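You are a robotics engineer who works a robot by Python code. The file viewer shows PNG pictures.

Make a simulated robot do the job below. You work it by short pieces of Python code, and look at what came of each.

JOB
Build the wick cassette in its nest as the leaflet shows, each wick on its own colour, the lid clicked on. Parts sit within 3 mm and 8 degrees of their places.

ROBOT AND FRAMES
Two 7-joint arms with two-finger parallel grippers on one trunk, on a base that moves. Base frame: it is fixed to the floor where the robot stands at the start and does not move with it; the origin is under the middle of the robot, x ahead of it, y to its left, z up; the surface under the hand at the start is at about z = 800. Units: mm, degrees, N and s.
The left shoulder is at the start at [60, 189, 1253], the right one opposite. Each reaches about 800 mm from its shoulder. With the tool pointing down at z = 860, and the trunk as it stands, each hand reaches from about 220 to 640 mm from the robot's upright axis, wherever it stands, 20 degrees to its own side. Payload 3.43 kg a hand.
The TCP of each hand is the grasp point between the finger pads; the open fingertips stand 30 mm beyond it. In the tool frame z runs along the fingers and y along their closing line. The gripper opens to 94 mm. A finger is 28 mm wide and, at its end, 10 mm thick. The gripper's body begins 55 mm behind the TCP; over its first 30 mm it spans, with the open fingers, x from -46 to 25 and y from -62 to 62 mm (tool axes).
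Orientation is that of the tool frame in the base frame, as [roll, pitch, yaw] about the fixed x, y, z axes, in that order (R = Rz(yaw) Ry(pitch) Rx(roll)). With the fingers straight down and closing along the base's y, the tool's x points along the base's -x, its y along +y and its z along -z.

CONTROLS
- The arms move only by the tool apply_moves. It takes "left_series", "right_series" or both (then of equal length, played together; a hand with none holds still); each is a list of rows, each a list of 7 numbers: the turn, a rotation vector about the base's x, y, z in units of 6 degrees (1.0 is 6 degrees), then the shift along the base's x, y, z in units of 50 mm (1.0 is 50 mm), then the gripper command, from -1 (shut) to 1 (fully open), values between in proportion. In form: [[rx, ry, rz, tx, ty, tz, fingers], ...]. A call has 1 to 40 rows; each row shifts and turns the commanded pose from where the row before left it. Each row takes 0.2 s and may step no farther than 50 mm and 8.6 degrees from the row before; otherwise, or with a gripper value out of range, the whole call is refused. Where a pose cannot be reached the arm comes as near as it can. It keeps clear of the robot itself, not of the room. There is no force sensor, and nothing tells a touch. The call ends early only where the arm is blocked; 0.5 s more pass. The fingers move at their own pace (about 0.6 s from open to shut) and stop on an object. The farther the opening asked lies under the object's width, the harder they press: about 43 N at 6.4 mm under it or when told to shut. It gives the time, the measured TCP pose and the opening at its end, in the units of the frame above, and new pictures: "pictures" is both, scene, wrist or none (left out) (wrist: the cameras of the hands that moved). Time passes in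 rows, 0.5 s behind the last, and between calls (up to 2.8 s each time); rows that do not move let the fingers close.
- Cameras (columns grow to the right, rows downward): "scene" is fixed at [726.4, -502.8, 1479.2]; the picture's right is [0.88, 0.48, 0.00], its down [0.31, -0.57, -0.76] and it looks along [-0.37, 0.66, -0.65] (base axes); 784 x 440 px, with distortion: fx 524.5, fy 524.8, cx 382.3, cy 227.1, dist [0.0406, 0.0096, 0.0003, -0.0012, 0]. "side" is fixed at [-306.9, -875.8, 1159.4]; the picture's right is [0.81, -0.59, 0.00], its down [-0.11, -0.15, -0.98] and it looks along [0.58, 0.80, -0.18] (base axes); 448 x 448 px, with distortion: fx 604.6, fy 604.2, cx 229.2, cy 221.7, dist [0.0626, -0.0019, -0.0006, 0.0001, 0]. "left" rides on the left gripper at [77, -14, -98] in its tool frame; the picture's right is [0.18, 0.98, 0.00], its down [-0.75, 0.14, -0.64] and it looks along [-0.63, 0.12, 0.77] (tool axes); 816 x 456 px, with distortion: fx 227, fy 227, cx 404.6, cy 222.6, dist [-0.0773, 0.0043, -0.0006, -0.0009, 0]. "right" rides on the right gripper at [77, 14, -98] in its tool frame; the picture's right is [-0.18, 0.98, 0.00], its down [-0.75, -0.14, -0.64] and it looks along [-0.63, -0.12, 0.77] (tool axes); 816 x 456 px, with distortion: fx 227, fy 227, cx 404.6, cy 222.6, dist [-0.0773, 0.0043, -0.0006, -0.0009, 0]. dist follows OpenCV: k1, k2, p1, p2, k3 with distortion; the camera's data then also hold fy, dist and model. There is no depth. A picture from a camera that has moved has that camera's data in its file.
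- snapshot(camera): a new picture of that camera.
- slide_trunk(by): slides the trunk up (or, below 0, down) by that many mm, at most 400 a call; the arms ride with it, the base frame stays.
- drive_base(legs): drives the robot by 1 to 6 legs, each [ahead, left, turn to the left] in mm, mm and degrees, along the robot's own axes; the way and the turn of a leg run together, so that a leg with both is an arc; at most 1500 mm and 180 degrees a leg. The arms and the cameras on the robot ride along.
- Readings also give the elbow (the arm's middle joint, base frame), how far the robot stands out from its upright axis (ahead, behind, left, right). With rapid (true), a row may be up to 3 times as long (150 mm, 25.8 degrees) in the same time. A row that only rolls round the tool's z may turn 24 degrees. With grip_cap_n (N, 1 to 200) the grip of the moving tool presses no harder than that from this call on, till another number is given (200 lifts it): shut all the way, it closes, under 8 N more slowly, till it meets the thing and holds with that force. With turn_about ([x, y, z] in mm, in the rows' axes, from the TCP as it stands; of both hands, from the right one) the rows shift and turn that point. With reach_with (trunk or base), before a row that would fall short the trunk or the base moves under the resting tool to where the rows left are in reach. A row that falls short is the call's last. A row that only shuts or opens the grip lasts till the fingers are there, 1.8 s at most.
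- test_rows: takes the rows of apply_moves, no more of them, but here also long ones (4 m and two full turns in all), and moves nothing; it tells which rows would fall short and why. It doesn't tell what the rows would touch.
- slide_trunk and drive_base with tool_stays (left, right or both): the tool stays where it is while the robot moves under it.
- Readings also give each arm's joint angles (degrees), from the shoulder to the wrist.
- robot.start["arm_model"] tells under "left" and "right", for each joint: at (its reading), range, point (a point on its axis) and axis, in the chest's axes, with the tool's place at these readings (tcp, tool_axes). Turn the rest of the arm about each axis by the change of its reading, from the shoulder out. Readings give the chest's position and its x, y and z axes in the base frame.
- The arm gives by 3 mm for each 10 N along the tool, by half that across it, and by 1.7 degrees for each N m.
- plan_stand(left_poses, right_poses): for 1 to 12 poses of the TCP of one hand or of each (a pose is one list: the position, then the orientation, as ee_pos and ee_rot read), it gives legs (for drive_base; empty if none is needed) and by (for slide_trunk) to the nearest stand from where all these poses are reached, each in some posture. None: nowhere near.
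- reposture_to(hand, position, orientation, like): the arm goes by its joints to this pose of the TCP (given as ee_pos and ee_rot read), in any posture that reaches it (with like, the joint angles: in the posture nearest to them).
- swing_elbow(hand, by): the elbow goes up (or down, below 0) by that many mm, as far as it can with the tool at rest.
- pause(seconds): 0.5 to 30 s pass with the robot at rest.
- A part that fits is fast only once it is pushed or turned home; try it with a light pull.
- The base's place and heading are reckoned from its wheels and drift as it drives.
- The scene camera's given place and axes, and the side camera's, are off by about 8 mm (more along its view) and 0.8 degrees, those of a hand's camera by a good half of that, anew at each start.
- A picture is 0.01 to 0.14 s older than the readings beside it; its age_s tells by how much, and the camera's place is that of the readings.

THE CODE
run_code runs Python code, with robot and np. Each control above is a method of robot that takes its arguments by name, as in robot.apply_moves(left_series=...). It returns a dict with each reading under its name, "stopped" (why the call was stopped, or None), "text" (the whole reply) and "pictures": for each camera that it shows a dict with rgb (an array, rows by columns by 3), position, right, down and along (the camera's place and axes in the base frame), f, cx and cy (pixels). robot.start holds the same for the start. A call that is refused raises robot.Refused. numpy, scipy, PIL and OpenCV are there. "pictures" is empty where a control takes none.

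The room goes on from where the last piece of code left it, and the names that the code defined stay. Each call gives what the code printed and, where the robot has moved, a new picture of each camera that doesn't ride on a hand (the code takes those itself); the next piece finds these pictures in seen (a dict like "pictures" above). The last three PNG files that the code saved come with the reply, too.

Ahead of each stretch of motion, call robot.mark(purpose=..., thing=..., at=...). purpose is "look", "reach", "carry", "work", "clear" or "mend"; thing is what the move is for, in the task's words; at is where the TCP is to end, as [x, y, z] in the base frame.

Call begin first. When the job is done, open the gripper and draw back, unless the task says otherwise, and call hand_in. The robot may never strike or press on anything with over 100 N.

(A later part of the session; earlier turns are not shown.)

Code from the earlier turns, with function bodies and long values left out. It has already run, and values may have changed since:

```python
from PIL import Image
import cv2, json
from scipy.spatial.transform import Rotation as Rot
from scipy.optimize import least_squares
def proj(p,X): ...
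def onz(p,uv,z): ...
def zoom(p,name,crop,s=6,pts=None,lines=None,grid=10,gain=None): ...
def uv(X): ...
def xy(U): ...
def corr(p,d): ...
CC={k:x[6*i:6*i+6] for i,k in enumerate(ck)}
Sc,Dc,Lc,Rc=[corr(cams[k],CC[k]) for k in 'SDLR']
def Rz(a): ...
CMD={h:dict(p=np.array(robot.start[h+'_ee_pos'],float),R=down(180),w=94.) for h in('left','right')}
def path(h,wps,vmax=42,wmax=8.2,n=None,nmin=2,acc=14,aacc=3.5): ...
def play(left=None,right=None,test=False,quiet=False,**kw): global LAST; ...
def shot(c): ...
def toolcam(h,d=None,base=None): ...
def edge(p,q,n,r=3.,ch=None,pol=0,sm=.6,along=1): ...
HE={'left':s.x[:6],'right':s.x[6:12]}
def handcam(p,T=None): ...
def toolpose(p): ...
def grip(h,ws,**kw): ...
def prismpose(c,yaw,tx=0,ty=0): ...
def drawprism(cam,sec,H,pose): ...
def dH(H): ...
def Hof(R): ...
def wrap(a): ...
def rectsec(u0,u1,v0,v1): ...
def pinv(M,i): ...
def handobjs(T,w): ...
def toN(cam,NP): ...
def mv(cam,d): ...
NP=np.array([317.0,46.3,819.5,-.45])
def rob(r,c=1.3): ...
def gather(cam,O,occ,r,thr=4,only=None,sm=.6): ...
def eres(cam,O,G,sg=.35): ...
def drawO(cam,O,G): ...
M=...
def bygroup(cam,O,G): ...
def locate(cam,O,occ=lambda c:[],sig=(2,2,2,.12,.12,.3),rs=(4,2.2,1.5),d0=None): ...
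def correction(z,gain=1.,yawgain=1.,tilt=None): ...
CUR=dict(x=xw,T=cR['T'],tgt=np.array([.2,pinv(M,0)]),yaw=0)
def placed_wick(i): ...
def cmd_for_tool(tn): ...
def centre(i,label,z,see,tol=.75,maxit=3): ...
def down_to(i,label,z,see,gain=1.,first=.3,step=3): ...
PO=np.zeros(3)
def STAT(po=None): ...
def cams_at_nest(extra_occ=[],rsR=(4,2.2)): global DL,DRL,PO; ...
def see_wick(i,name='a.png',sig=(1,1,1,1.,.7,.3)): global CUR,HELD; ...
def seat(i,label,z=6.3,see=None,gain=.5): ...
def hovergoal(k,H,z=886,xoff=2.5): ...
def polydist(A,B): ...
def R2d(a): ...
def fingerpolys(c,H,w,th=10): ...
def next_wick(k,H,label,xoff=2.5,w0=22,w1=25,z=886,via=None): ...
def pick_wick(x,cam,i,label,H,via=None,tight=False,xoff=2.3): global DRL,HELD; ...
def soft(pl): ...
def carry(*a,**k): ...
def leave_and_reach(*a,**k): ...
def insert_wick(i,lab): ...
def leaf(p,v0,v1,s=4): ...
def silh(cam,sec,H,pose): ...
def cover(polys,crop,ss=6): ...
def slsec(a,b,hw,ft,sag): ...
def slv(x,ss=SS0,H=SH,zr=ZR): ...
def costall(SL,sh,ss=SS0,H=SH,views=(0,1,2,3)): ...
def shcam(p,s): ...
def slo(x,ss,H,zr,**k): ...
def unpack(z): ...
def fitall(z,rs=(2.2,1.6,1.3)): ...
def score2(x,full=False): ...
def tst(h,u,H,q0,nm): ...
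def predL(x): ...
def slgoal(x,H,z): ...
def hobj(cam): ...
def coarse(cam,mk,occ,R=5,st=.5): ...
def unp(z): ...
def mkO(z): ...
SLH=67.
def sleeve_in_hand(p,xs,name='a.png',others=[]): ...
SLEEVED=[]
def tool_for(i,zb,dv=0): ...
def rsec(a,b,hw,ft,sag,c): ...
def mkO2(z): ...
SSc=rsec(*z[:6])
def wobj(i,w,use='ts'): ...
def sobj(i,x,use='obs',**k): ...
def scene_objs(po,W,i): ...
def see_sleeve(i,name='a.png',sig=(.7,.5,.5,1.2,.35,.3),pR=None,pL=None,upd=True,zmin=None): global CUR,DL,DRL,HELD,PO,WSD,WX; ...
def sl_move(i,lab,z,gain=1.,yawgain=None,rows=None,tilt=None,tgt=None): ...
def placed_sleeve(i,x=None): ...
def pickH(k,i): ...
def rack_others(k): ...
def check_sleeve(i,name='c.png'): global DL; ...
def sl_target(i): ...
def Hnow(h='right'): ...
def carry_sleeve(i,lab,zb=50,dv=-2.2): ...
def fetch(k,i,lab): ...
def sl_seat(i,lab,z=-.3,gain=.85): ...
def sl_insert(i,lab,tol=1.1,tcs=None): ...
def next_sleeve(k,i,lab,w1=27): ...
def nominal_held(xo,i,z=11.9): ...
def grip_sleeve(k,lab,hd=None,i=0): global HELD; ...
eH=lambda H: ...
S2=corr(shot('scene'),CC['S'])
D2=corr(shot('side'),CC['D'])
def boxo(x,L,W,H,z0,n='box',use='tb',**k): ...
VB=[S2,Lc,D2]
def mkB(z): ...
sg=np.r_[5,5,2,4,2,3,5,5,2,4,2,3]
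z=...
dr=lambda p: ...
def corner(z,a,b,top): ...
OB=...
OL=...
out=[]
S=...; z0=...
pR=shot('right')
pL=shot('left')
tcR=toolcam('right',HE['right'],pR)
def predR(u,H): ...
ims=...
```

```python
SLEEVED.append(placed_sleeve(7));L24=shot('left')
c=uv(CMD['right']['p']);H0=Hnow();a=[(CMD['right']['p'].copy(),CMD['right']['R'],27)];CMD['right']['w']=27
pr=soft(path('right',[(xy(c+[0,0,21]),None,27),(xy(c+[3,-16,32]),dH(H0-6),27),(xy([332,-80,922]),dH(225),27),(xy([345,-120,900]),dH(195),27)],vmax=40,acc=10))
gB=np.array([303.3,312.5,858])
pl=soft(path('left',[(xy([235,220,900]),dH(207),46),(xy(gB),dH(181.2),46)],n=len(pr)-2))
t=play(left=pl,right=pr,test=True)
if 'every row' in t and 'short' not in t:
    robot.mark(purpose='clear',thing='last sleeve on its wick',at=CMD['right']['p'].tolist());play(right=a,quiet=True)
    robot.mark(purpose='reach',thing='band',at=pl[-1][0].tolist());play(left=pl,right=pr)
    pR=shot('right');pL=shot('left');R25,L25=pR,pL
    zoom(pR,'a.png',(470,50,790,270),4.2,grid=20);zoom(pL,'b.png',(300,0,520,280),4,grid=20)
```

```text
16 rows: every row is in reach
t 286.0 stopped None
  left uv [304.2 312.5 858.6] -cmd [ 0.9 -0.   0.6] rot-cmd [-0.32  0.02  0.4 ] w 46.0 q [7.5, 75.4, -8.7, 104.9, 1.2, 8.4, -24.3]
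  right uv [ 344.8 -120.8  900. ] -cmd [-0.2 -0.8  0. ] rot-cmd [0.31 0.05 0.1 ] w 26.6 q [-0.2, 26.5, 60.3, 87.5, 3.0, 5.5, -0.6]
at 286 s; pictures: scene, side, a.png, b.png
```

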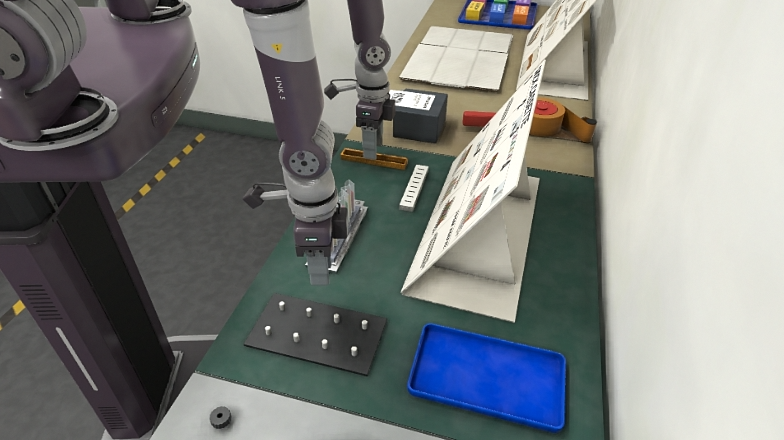

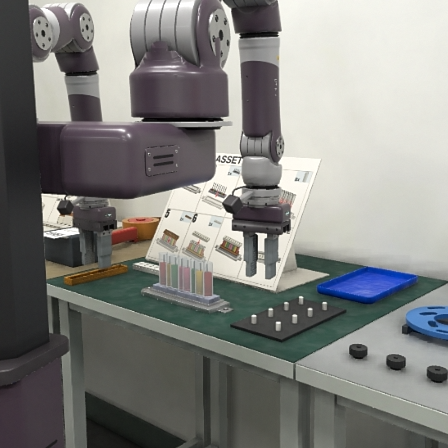

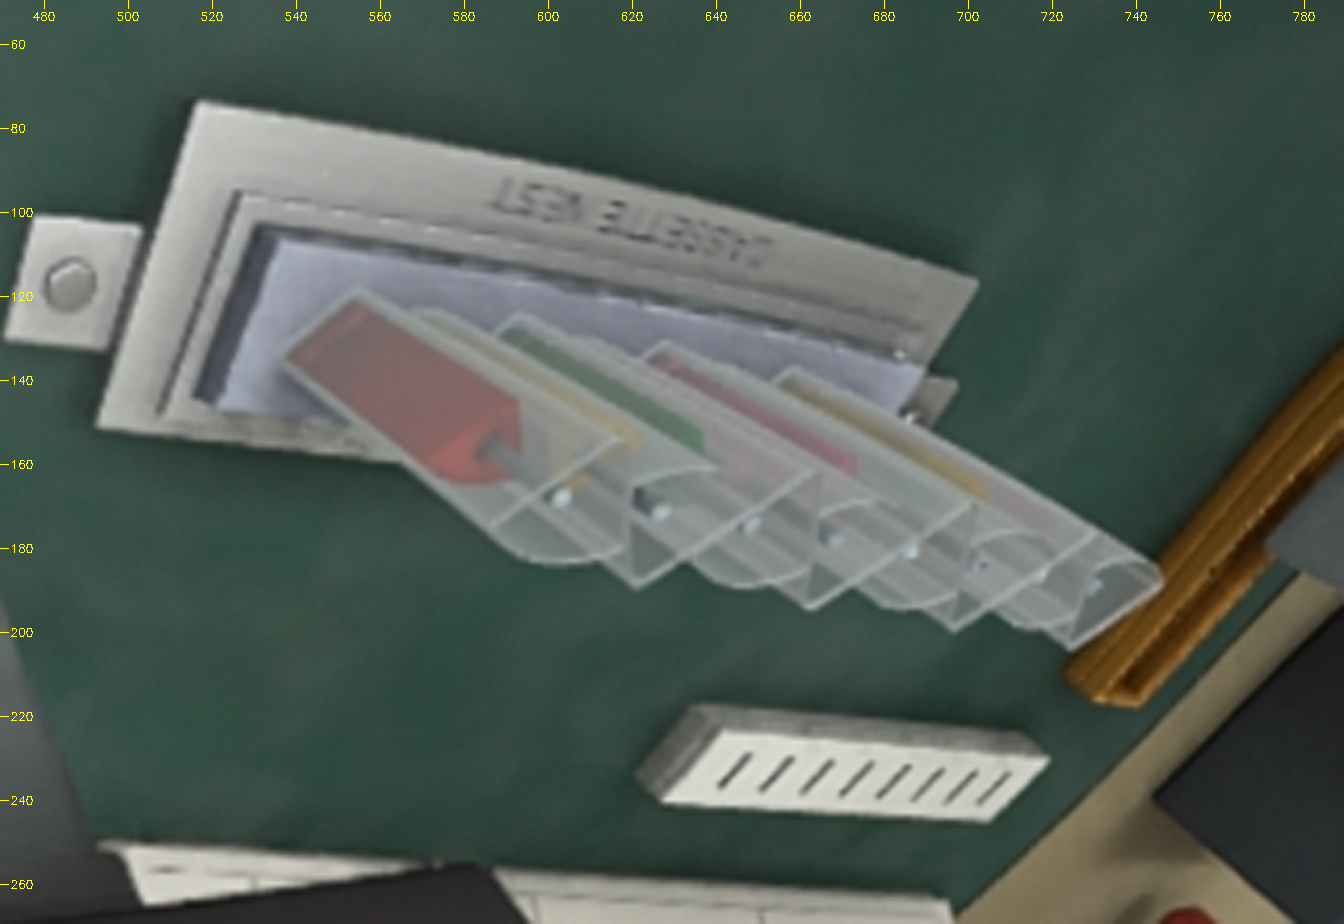

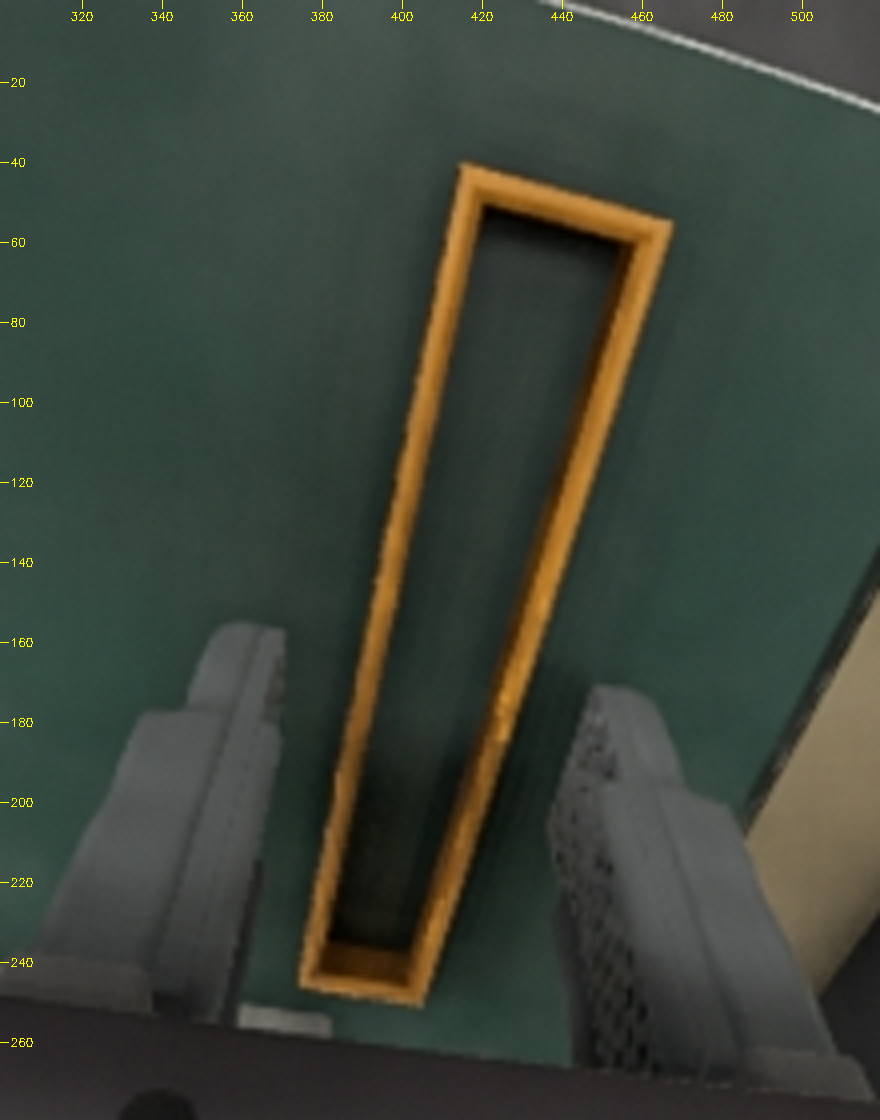

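```python
cam=handcam(L25);CH=np.array([1.,-.3,-.7])*.8
def lineobs(cam,A,B,N=20,r=2.5,ch=None,thr=3,pol=0):
    X=np.linspace(A,B,N);q=proj(cam,X);t=proj(cam,X+(B-A)*1e-3)-q;t/=np.linalg.norm(t,axis=1)[:,None];n=np.c_[-t[:,1],t[:,0]]
    hh,ww=cam['rgb'].shape[:2];ok=(q[:,0]>4)&(q[:,0]<ww-5)&(q[:,1]>4)&(q[:,1]<hh-5)
    e,s=edge(cam,q,n,r,ch=ch,pol=pol);m=(s>thr)&ok;return np.linspace(0,1,N)[m],e[m],n[m]
def fitlines(cams,lines,z0,sg,rs=(4,2.2,1.5),ch=None,thr=3,camf=None):
    """lines(z)-> list of (cam index,A,B,N)"""
    z=np.array(z0,float);z0=z.copy();cf=camf or (lambda z:cams)
    for r in rs:
        C=cf(z);ob=[lineobs(C[j],A,B,N,r,ch,thr) for j,A,B,N in lines(z)]
        def f(z,det=False):
            C=cf(z);R_=[((proj(C[j],A+np.outer(t,B-A))-e)*n).sum(1) if len(t) else np.zeros(0) for (j,A,B,N),(t,e,n) in zip(lines(z),ob)]
            return R_ if det else np.r_[rob(np.concatenate(R_)/.35,max(1.2,r*.7))*.7,(z-z0)/sg]
        S=least_squares(f,z);z=S.x
    return z,np.sqrt(np.diag(np.linalg.inv(S.jac.T@S.jac))),ob,f(z,True)
def bandlines(z):
    u,v,yw,L,W,H,Li,Wi,z0=z;P=lambda a,b,c:xy(np.r_[np.array([u,v])+Rz(yw)[:2,:2]@[a,b],z0+c])
    return [(0,P(-L/2+3,s*W/2,H),P(L/2-3,s*W/2,H),30) for s in(1,-1)]+[(0,P(s*L/2,-W/2+3,H),P(s*L/2,W/2-3,H),10) for s in(1,-1)]+\
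      [(0,P(-Li/2+4,-Wi/2,H),P(Li/2-6,-Wi/2,H),20),(0,P(-Li/2+4,Wi/2,0),P(Li/2-6,Wi/2,0),20),(0,P(-Li/2,-Wi/2+3,H),P(-Li/2,Wi/2-3,H),8),(0,P(Li/2,-Wi/2+3,0),P(Li/2,Wi/2-3,0),8)]
for q in [(414.5,40.2),(468,55),(405.5,251),(374.3,246.2)]: print(uv(onz(cam,q,813.5)))
print(uv(cam['position']),uv(cam['T'][0]),Hof(cam['T'][1]))
```

```text
[227.84 299.94 813.5 ]
[227.82 328.51 813.5 ]
[378.6  327.99 813.5 ]
[378.57 299.4  813.5 ]
[229.57 296.1  955.29] [303.85 312.01 857.44] 181.59132419901297
at 286 s; pictures: none, as the robot has not moved
```

```python
zb,sd,ob,res=fitlines([cam],bandlines,[303.2,313.95,-.2,150.8,28.6,14,144,22.3,799.5],[2,2,1,2,1,.5,2,1.5,.3],rs=(2,1.5,1.3),ch=CH)
print(zb,sd,[ (len(r),round(float(np.median(r)),2)) for r in res])
pts=np.vstack([o[1] for o in ob]);LN=[proj(cam,np.linspace(A,B,8)) for j,A,B,N in bandlines(zb)]
Image.fromarray(np.hstack([zoom(cam,None,(405,32,478,110),9,lines=LN),zoom(cam,None,(365,180,438,258),9,lines=LN)])).save('a.png')
# right observer
RN0=toN(handcam(R25),NP);SX=np.array([np.r_[.3*(1-2*(i%2)),pinv(M,i)-.1,-.7,(i%2)*180,0,0] for i in range(8)])
def rowobjs(SX,use='o'): return [dict(sobj(i,SX[i],use),n='sl%d'%i) for i in range(8)]
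O=STAT()[:2]+rowobjs(SX,'')
cR,DR,G,sd=locate(RN0,O,sig=(3,3,2,.12,.12,.3),rs=(6,4,2.2,1.5),d0=[-1,2,1,0,0,-.15]);print(DR,sd,bygroup(cR,O,G))
zoom(cR,'b.png',(520,105,760,215),5.6,lines=sum([drawprism(cR,SSc,SLH,o['pose'])[:1] for o in O[2:]],[]),pts=drawO(cR,O,G)[::2],gain=(20,1.4));
```

```text
[303.88 313.94  -0.46 152.21  28.76  13.04 144.84  21.45 799.53] [0.19 0.07 0.06 0.4  0.12 0.29 0.37 0.19 0.29] [(30, -0.02), (30, -0.03), (10, 0.15), (10, 0.02), (20, 0.04), (5, 0.92), (8, -0.06), (8, -0.22)]
[ 2.9   1.07  0.22 -0.1  -0.03 -0.27] [0.11 0.33 0.42 0.1  0.12 0.1 ] {'base': (54, 0.23), 'plate': (83, 0.14)}
at 286 s; pictures: a.png, b.png
```

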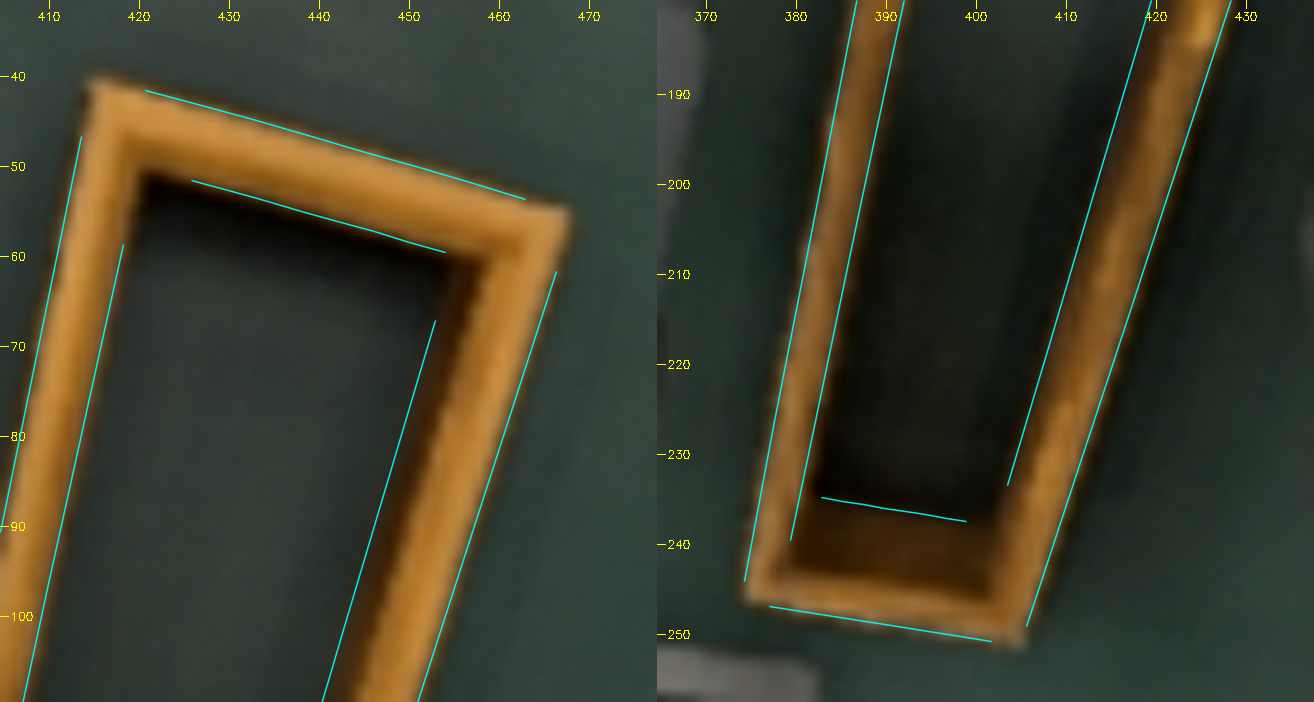

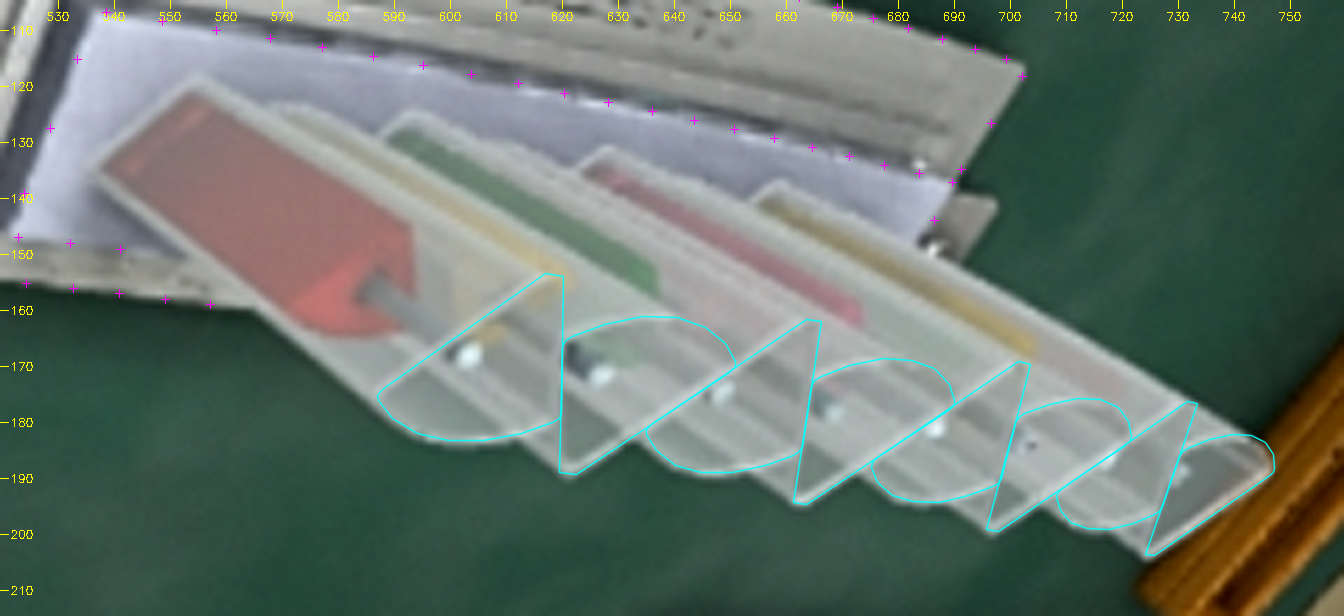

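```python
T=uv(cam['T'][0]);d=np.r_[zb[0],zb[1],831.3]-T;dy=wrap(180+zb[2]-Hof(cam['T'][1]));c=CMD['left'];R=Rz(dy)@c['R'];print(d,dy)
pl=soft(path('left',[(c['p']+xy([d[0]*.8,d[1]*.8,d[2]*.35]),R,40),(c['p']+xy(d),R,40)],vmax=14,acc=7));pl=[(p,R_,40) for p,R_,w in pl]
robot.mark(purpose='reach',thing='band',at=pl[-1][0].tolist());play(left=pl);L26=shot('left')
r=grip('left',[0],grip_cap_n=22);L27=shot('left')
zoom(L27,'a.png',(320,0,520,280),4,grid=20,gain=(0,1.3));
```

```text
[  0.04   1.93 -26.14] -2.047550699411431
t 287.2 stopped None
  left uv [303.2 313.5 832.1] -cmd [-0.1 -0.9  0.2] rot-cmd [-0.36  0.23  0.25] w 40.3 q [7.8, 79.6, -8.1, 100.8, 1.2, 7.9, -26.7]
  right uv [ 344.7 -120.8  900. ] -cmd [-0.3 -0.8  0. ] rot-cmd [0.31 0.05 0.1 ] w 26.6 q [-0.2, 26.5, 60.3, 87.5, 3.0, 5.4, -0.6]
t 288.2 stopped None
  left uv [303.7 313.8 832.1] -cmd [ 0.3 -0.6  0.2] rot-cmd [-0.3   0.45  0.45] w 27.6 q [7.8, 79.7, -8.1, 100.6, 1.0, 8.3, -26.5]
  right uv [ 344.8 -120.9  900. ] -cmd [-0.2 -0.9  0. ] rot-cmd [0.31 0.05 0.1 ] w 26.6 q [-0.2, 26.5, 60.3, 87.5, 3.0, 5.5, -0.6]
at 288 s; pictures: scene, side, a.png
```

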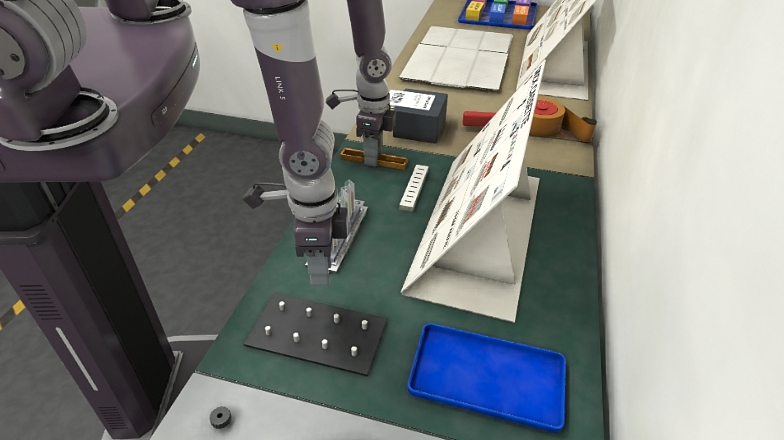

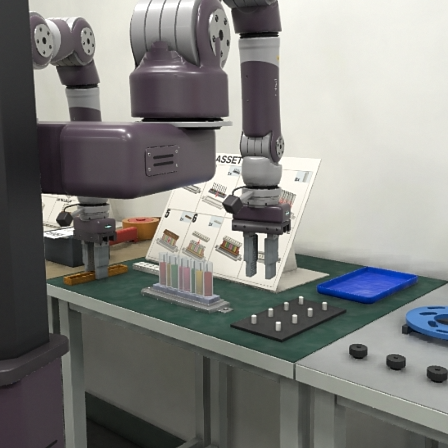

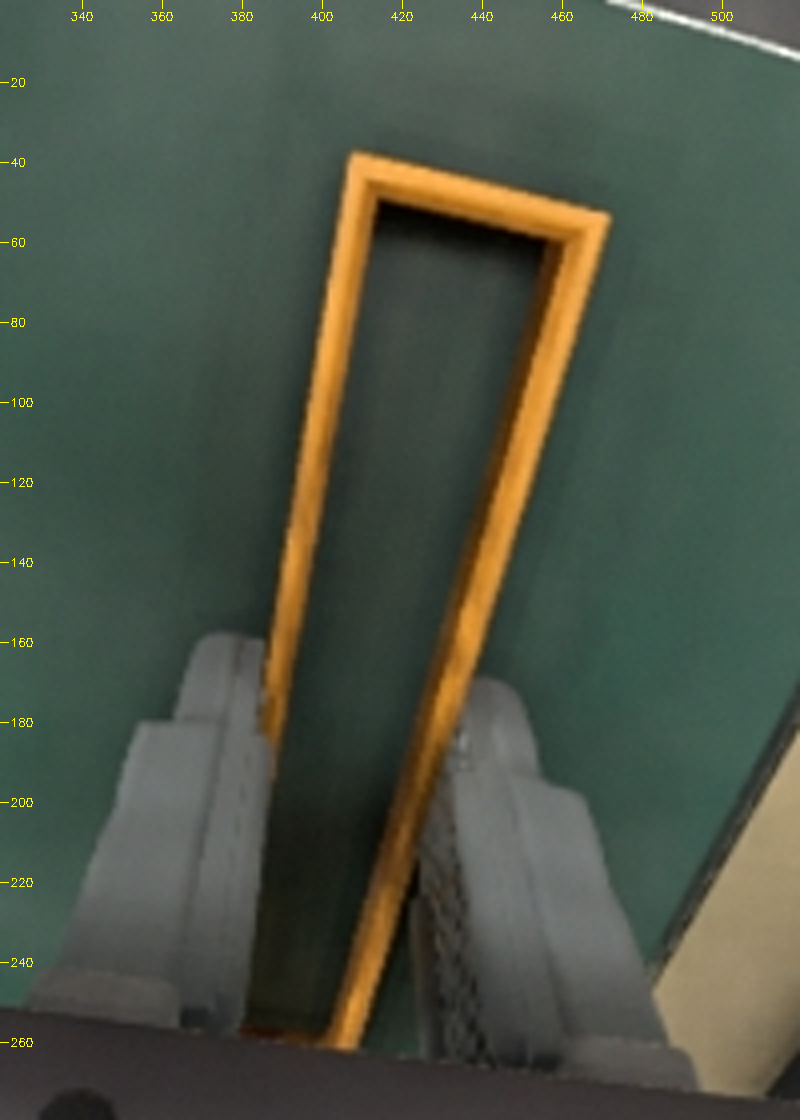

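```python
tcL=toolcam('left',HE['left'],L27)
def camtool(p): return dict(tcL,rgb=p['rgb'])
BD=dict(L=151.4,W=28.6,H=13.8,Li=144.,Wi=21.6)
def bandL(Tb,j,D=BD,far=12,which='all'):
    """Tb: pose of the band's bottom centre (x along the band, toward the left camera's end; z up)"""
    L,W,H,Li,Wi=[D[k] for k in('L','W','H','Li','Wi')];P=lambda a,b,c:Tb[0]+Tb[1]@[a,b,c]
    # +y of the band = camera side
    return [(j,P(L/2-3,W/2,H),P(18,W/2,H),22),(j,P(L/2-3,-W/2,H),P(far,-W/2,H),22),(j,P(L/2,-W/2+3,H),P(L/2,W/2-3,H),12),(j,P(Li/2,-Wi/2+3,H),P(Li/2,Wi/2-3,H),10),(j,P(Li/2-4,Wi/2,H),P(5,Wi/2,H),22)]
FL=np.diag([1.,-1,-1])
def Tband(x): return (np.array(x[:3]),Rot.from_rotvec(np.radians(x[3:6])).as_matrix()@FL)
T27=toolpose(L27);print(uv(T27[0]),(xy([0,0,1])@T27[1]))
up=np.array([0,0,1.])@T27[1];rx,ry=np.degrees(up[1]),np.degrees(-up[0]);print(rx,ry)
def ln(z): return bandL(Tband(z[:6]),0,dict(BD,W=z[6],Wi=z[7],Li=z[8]))
z0=[0,0,T27[0][2]-799.5,0,ry,0,28.6,21.6,144]
z,sd,ob,res=fitlines([camtool(L27)],ln,z0,[2,.5,.5,.3,.3,.7,.3,.7,1],rs=(4,2,1.5),ch=CH);print(z,sd,[(len(r),round(float(np.median(r)),2),round(float(np.std(r)),2)) for r in res])
HB=z[:6].copy();BD.update(W=z[6],Wi=z[7],Li=z[8])
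zoom(L27,'a.png',(370,25,490,190),6.5,lines=[proj(tcL,np.linspace(A,B,8)) for j,A,B,N in ln(z)],gain=(0,1.3));
```

```text
[304.84 313.85 831.74] [ 0.01 -0.   -1.  ]
-0.23952122255543132 -0.417083670904699
[  0.68  -0.14  32.39   0.    -0.4    0.45  28.45  21.34 144.05] [0.08 0.12 0.46 0.3  0.28 0.1  0.14 0.16 0.16] [(22, 0.01, 0.08), (22, -0.01, 0.15), (12, -0.0, 0.07), (10, -0.03, 0.08), (22, 0.02, 0.17)]
at 288 s; pictures: a.png
```

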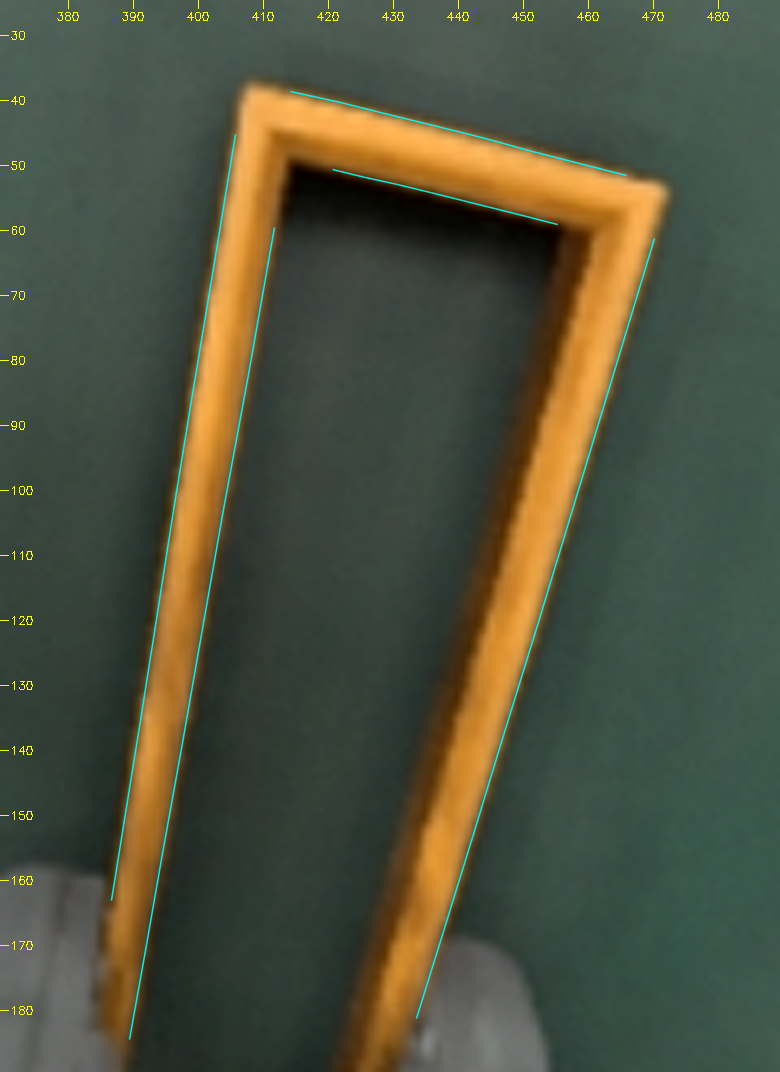

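```python
TCL=np.array([2.,2.5,1.3])
tn=np.array([0.14,-.1-.68,72.5+32.4]);goal=NP[:3]+tn-TCL;c=uv(CMD['left']['p']);H0=Hnow('left');print(H0,goal)
pl=soft(path('left',[(xy(c+[0,0,25]),None,0),(xy([305,288,900]),dH(H0-14),0),(xy([310,215,937]),dH(H0-55),0),(xy([314,95,938]),dH(94),0),(xy(goal+[0,6,5]),dH(90),0),(xy(goal),dH(89.9),0)],vmax=40,acc=9))
t=play(left=pl,test=True)
if 'every row' in t:
    robot.mark(purpose='carry',thing='band',at=pl[-1][0].tolist());play(left=pl)
    pR=shot('right');pL=shot('left');R28,L28=pR,pL
    zoom(pR,'a.png',(490,70,800,290),4.4,grid=20);zoom(pL,'b.png',(340,0,520,280),4,grid=20,gain=(0,1.15))
```

```text
179.15244930058856 [315.14  43.02 923.1 ]
19 rows: every row is in reach
t 292.7 stopped None
  left uv [315.1  42.4 923.6] -cmd [-0.  -0.6  0.5] rot-cmd [0.08 0.12 0.3 ] w 27.6 q [-33.7, 61.8, -4.5, 111.6, -0.1, 11.2, -73.2]
  right uv [ 345.1 -121.7  899.9] -cmd [ 0.1 -1.7 -0.1] rot-cmd [0.31 0.05 0.1 ] w 26.6 q [-0.2, 26.5, 60.2, 87.4, 3.0, 5.5, -0.6]
at 293 s; pictures: scene, side, a.png, b.png
```

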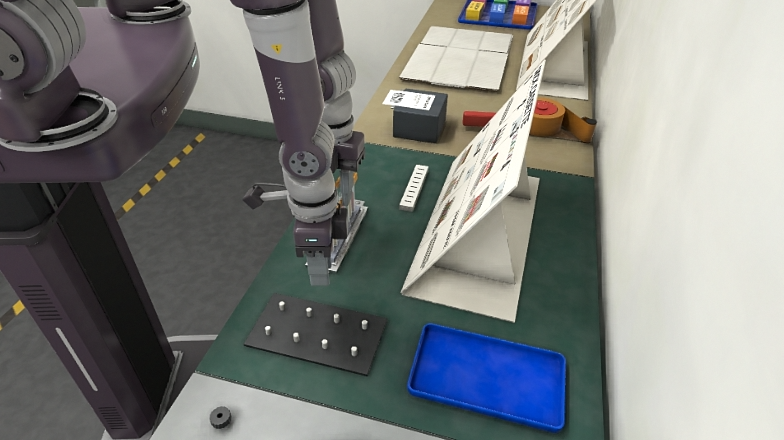

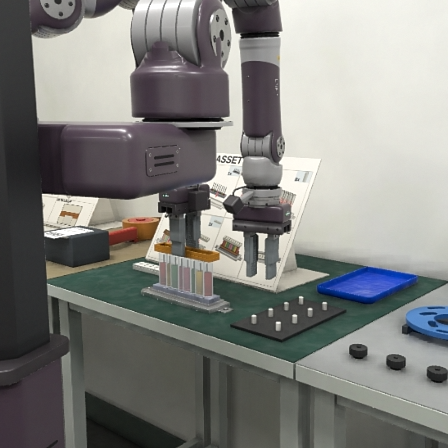

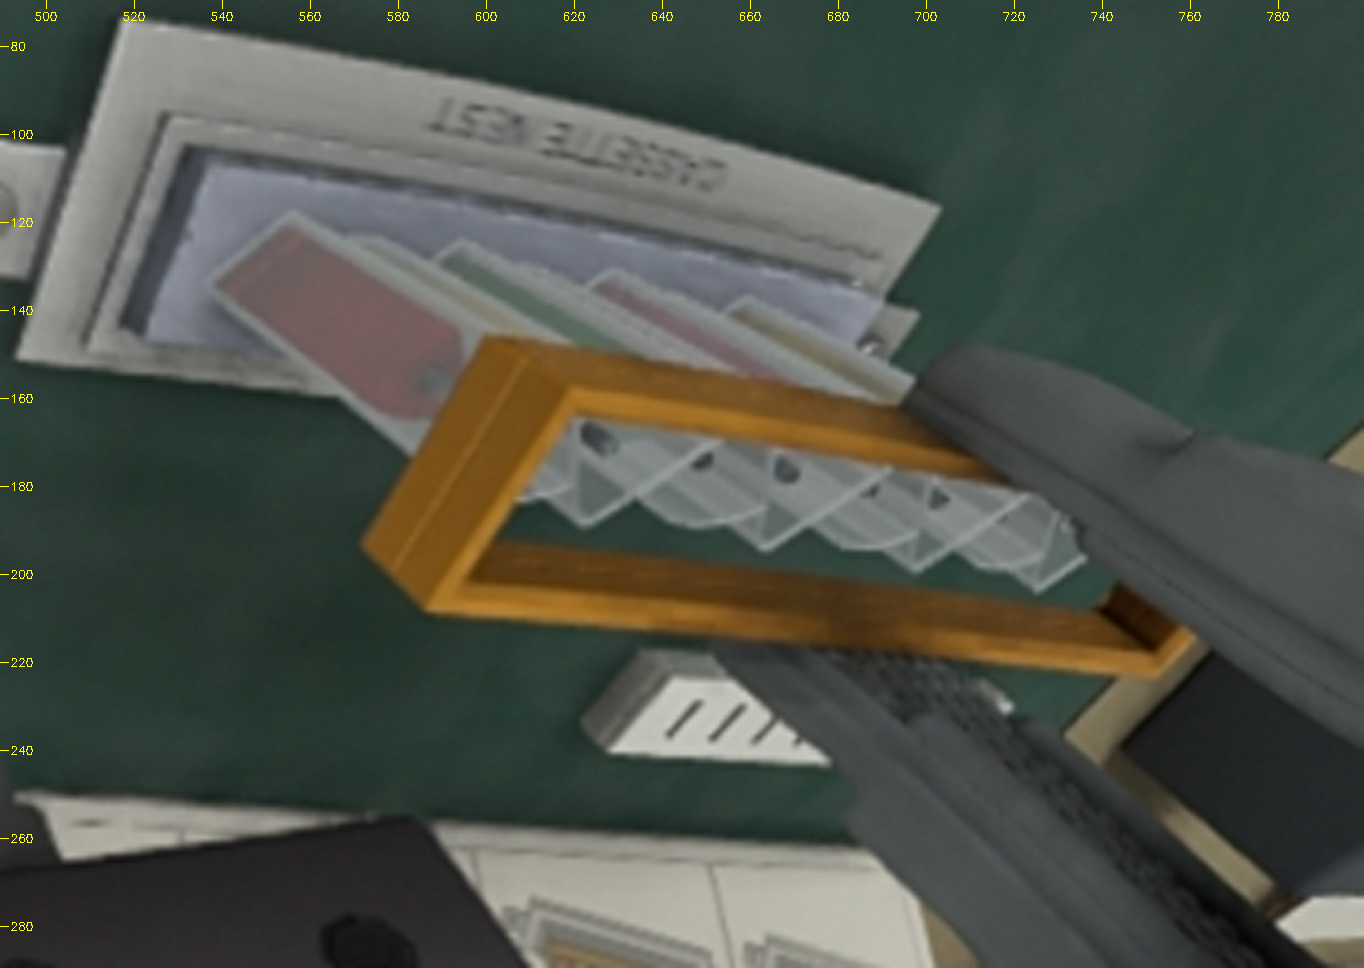

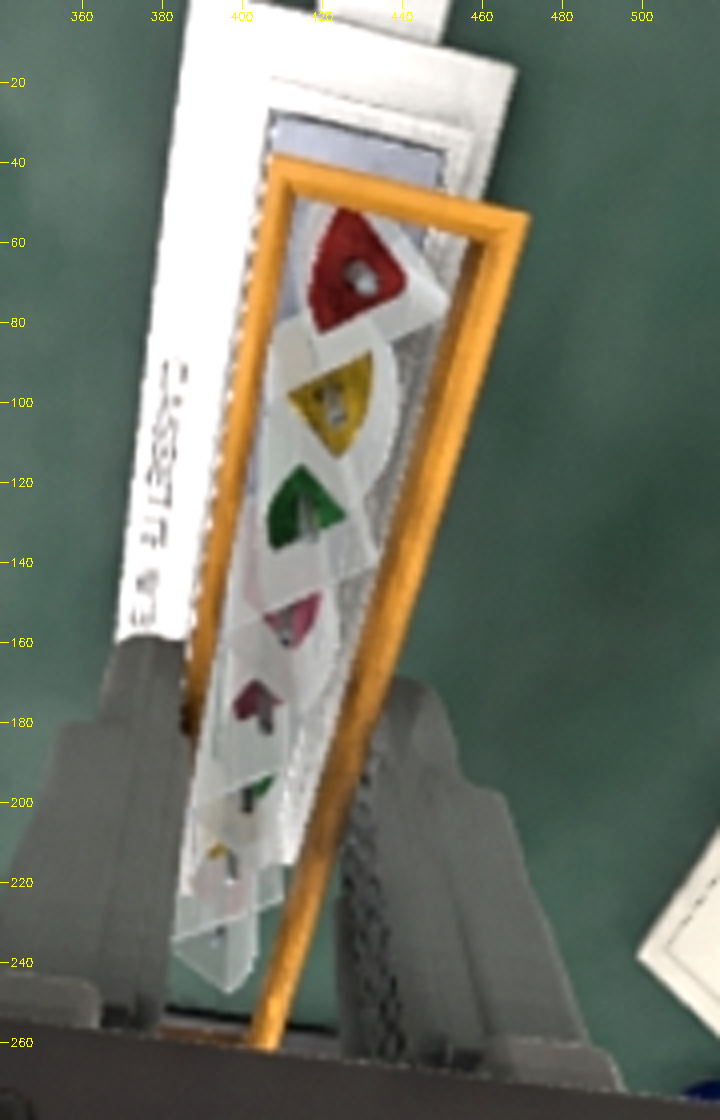

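```python
def ringobjs(Tb,D,ring=True):
    L,W,H=D['L'],D['W'],D['H'];top=(Tb[0]+Tb[1][:,2]*H,Tb[1]);mk=lambda *a:dict(n='w',sec=rectsec(*a),H=H,pose=top,use='')
    if not ring: return [mk(-L/2,L/2,-W/2,W/2)]
    Li,Wi=D['Li'],D['Wi'];return [mk(-L/2,L/2,Wi/2,W/2),mk(-L/2,L/2,-W/2,-Wi/2),mk(Li/2,L/2,-W/2,W/2),mk(-L/2,-Li/2,-W/2,W/2)]
def outer(Tb,D,use,**k): return dict(n='part',sec=rectsec(-D['L']/2,D['L']/2,-D['W']/2,D['W']/2),H=D['H'],pose=(Tb[0]+Tb[1][:,2]*D['H'],Tb[1]),use=use,step=2.5,held=True,**k)
def rowO(po,tops='t'):
    O=STAT(po);O[0]['w']=.3
    return O[:2]+[dict(o,w=.6,thr=3) for o in rowobjs(SX,tops)]
def gat_row(c,O,occ,r,coarse):
    # sleeves do not hide each other's tops
    G=gather(c,O,occ,r,only=lambda o:o['n'] in('plate','base') and (not coarse or o['n']=='plate'))
    if not coarse:
        for j in range(2,10):
            for g in gather(c,[O[j]],occ,min(r,1.3)):
                S=g[1];sec=O[j]['sec'];E=np.roll(sec,-1,0)-sec;ii=S[:,0].astype(int);P=sec[ii]+S[:,1:2]*E[ii]
                side=np.isin(ii,(0,len(sec)-2));m=~side|(P[:,0]>6.5)|((j==2)&(P[:,1]>0))|((j==9)&(P[:,1]>0))   # edges shared with a neighbour are left out
                if m.any(): G.append((j,S[m],g[2][m],g[3][m]))
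    return G
DLH=np.array([2,2.5,1.,0,0,-.2])
def see_long(D,ring=True,name='a.png',sig=(.3,.2,.4,.3,.3,.12),dsig=(.01,.01,.01),ch=CH,pR=None,pL=None,extraocc=[],useR='obs',useL='o',row=True):
    global HB,DLH,DR,PO,CUR
    pR=pR or shot('right');pL=pL or shot('left');nL=toN(handcam(pL),NP);nR=dict(RN0,rgb=pR['rgb'])
    def un(z):
        cL=mv(nL,z[:6]);cR=mv(nR,z[6:12]);t=Tband(z[15:21]);T=cL['T'];return cL,cR,z[12:15],(T[0]+T[1]@t[0],T[1]@t[1]),dict(D,L=z[21],W=z[22],H=z[23])
    z0=np.r_[DLH*[1,1,1,0,0,1],DR,PO,HB,D['L'],D['W'],D['H']];z=z0.copy();sg=np.r_[2,2,1.2,.12,.12,.25,.5,.5,.5,.05,.05,.08,.15,.15,.1,sig,dsig]
    for it,r in enumerate((4.5,3,2,1.5,1.3)):
        cL,cR,po,Tb,D2=un(z);O=rowO(po,'t' if row else '');lo=handobjs(cL['T'],pL['w']);occ=lo+ringobjs(Tb,D2,ring)+extraocc
        GL=gat_row(cL,O,occ,r,it<2);GR=gat_row(cR,O,occ,min(r,2),it<1)
        BL=gather(cL,[outer(Tb,D2,useL,ch=ch)],lo,min(r,2));BR=gather(cR,[outer(Tb,D2,useR,ch=ch)],lo,r) if it else []
        def f(z):
            cL,cR,po,Tb,D2=un(z);O=rowO(po);ob=[outer(Tb,D2,'')];cc=max(1.2,r*.7)
            return np.r_[rob(eres(cL,O,GL),cc)*.6,rob(eres(cR,O,GR),cc)*.6,rob(eres(cL,ob,BL),cc)*.6,rob(eres(cR,ob,BR),cc)*.6,(z-z0)/sg]
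        S=least_squares(f,z,max_nfev=6);z=S.x
    sd=np.sqrt(np.diag(np.linalg.inv(S.jac.T@S.jac)));cL,cR,po,Tb,D2=un(z);O=rowO(po);ob=[outer(Tb,D2,'')]
    for g in O[2:]: g['n']='sl'
    ax=Tb[1][:,0];upv=Tb[1][:,2];x=np.r_[Tb[0],np.degrees(np.arctan2(-ax[0],ax[1])),np.degrees(-upv[1]),np.degrees(upv[0])]
    tc=cL['T'][0]-(uv(CMD['left']['p'])-NP[:3])
    print(' L',z[:6].round(2),bygroup(cL,O,GL),bygroup(cL,ob,BL));print(' R',z[6:12].round(2),bygroup(cR,O,GR),bygroup(cR,ob,BR),'PO',po.round(2))
    print(' part at',x[:3].round(2),'yaw %.2f tilt u,v'%x[3],x[4:].round(2),'| in hand change',(z[15:21]-HB).round(2),'dims',z[21:].round(2),'tool-cmd',tc.round(2))
    HB=z[15:21].copy();DLH=.5*DLH+.5*z[:6];DR=z[6:12].copy();PO=po.copy();D.update(D2);CUR=dict(x=x,T=cL['T'],tc=tc,cL=cL,cR=cR,Tb=Tb,tgt=np.array([0,-.1]),yaw=0)
    ims=[]
    for c,G,B,cr,s in((cL,GL,BL,(365,10,485,265),3.6),(cR,GR,BR,(515,70,775,250),3.6)):
        im=zoom(c,None,cr,s,grid=20,gain=(0,1.15));Tq=lambda q:(int(round((q[0]-cr[0]+.5)*s-.5)),int(round((q[1]-cr[1]+.5)*s-.5)))
        if G:
            for a in drawO(c,O,G): cv2.circle(im,Tq(a),1,(255,0,255),-1)
        if B:
            for a in drawO(c,ob,B): cv2.circle(im,Tq(a),1,(0,255,255),-1)
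        ims.append(im)
    h=max(i.shape[0] for i in ims);Image.fromarray(np.hstack([np.pad(i,((0,h-i.shape[0]),(0,0),(0,0))) for i in ims])).save(name);return x
x=see_long(BD,pR=R28,pL=L28,dsig=(.7,.2,.6),sig=(.5,.2,.5,.3,.3,.12))
```

```text
L [ 0.55 -0.47  1.45 -0.   -0.01 -0.03] {'base': (2, 0.73), 'plate': (40, 0.13), 'sl': (165, 0.23)} {'part': (50, 0.07)}
 R [ 2.84  0.6  -0.04 -0.11 -0.07 -0.29] {'base': (53, 0.45), 'plate': (83, 0.1), 'sl': (84, 0.11)} {'part': (92, 0.13)} PO [ 0.23 -0.38 -0.06]
 part at [-0.97 -3.99 71.5 ] yaw 0.18 tilt u,v [-0.39  0.17] | in hand change [-0.23  0.23  0.2   0.09 -0.04 -0.04] dims [151.61  28.15  13.45] tool-cmd [ 0.86 -1.19  0.49]
at 293 s; pictures: a.png
```

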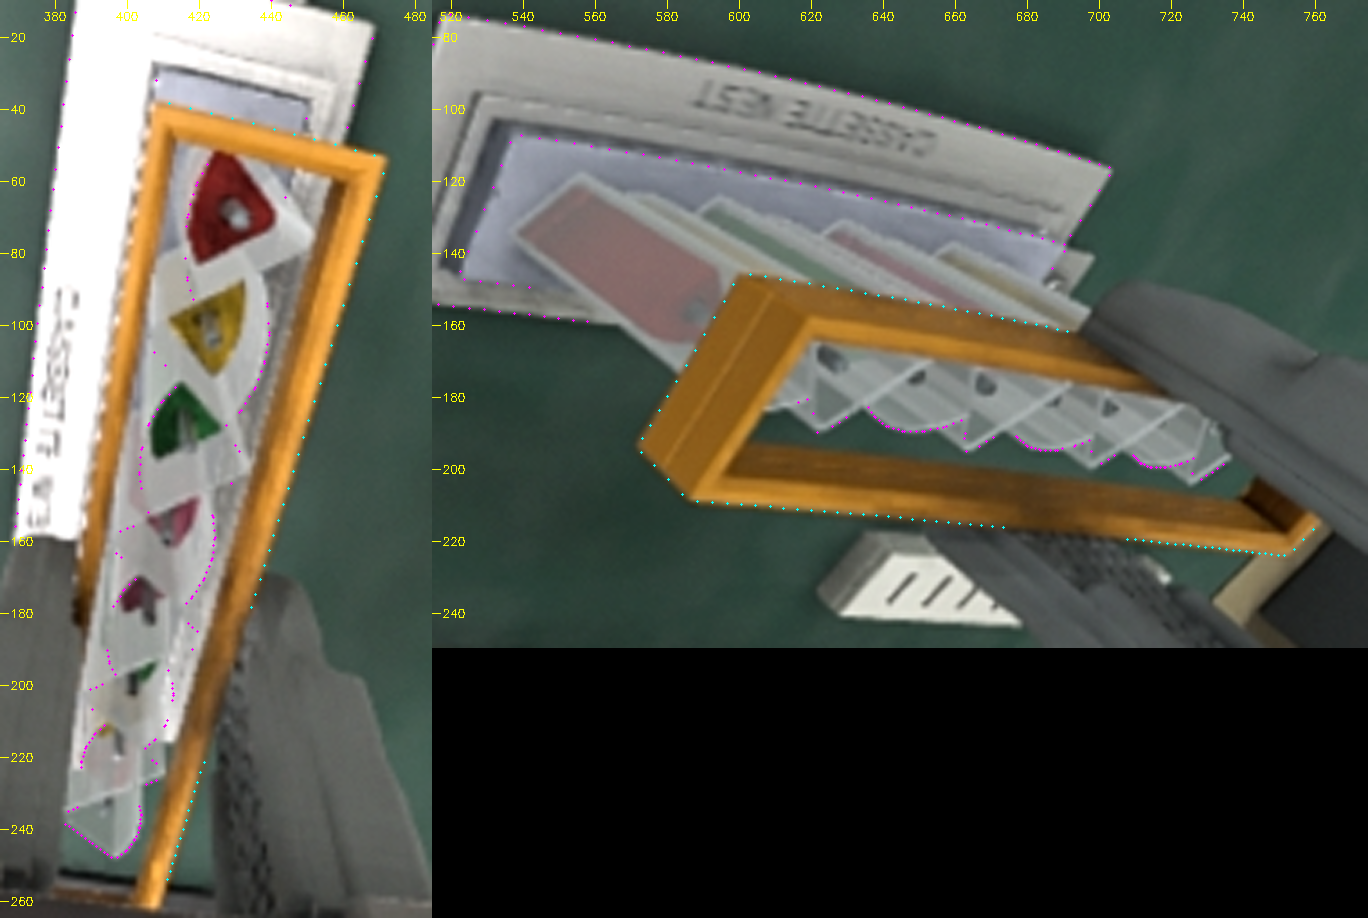

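```python
def long_move(lab,z,gain=1.,yawgain=1.,tiltgain=0.,rows=None,purpose='carry',tgt=None):
    if tgt is not None: CUR['tgt']=np.array(tgt)
    x=CUR['x'];tl=-x[4:6]*[tiltgain,0];d,dy=correction(z,gain=gain,yawgain=yawgain,tilt=tl);c=CMD['left'];print('move',d.round(2),'yaw',round(dy,2),'tilt',tl.round(2))
    pl=[(c['p']+xy([d[0]*a,d[1]*a,d[2]*b]),Rot.from_rotvec(np.radians(xy([*tl,0]))*a).as_matrix()@Rz(dy*a)@c['R'],c['w']) for a,b in (rows or [(.8,.5),(1,1)])]
    robot.mark(purpose=purpose,thing=lab,at=pl[-1][0].tolist());return play(left=pl,quiet=True)
TCS=[CUR['tc'].copy()];DLH=np.array([.55,-.47,1.3,0,0,-.03])
long_move('band',68.6,tiltgain=.8);x=see_long(BD);TCS.append(CUR['tc'].copy())
pL=shot('left');zoom(pL,'b.png',(385,30,480,150),8,gain=(60,1.4));
```

```text
move [ 0.99  3.7  -2.9 ] yaw -0.18 tilt [ 0.31 -0.  ]
 L [ 0.13 -0.88  1.76  0.08 -0.05 -0.01] {'plate': (49, 0.13), 'sl': (185, 0.29)} {'part': (49, 0.05)}
 R [ 2.75  0.43  0.03 -0.1  -0.09 -0.29] {'base': (54, 0.46), 'plate': (83, 0.07), 'sl': (80, 0.13)} {'part': (92, 0.1)} PO [ 0.13 -0.45 -0.05]
 part at [-0.6  -0.43 68.6 ] yaw 0.22 tilt u,v [0.1  0.43] | in hand change [-0.02 -0.   -0.08 -0.02 -0.02  0.  ] dims [151.61  28.15  13.45] tool-cmd [ 0.39 -1.6   0.4 ]
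at 294 s; pictures: scene, side, a.png, b.png
```

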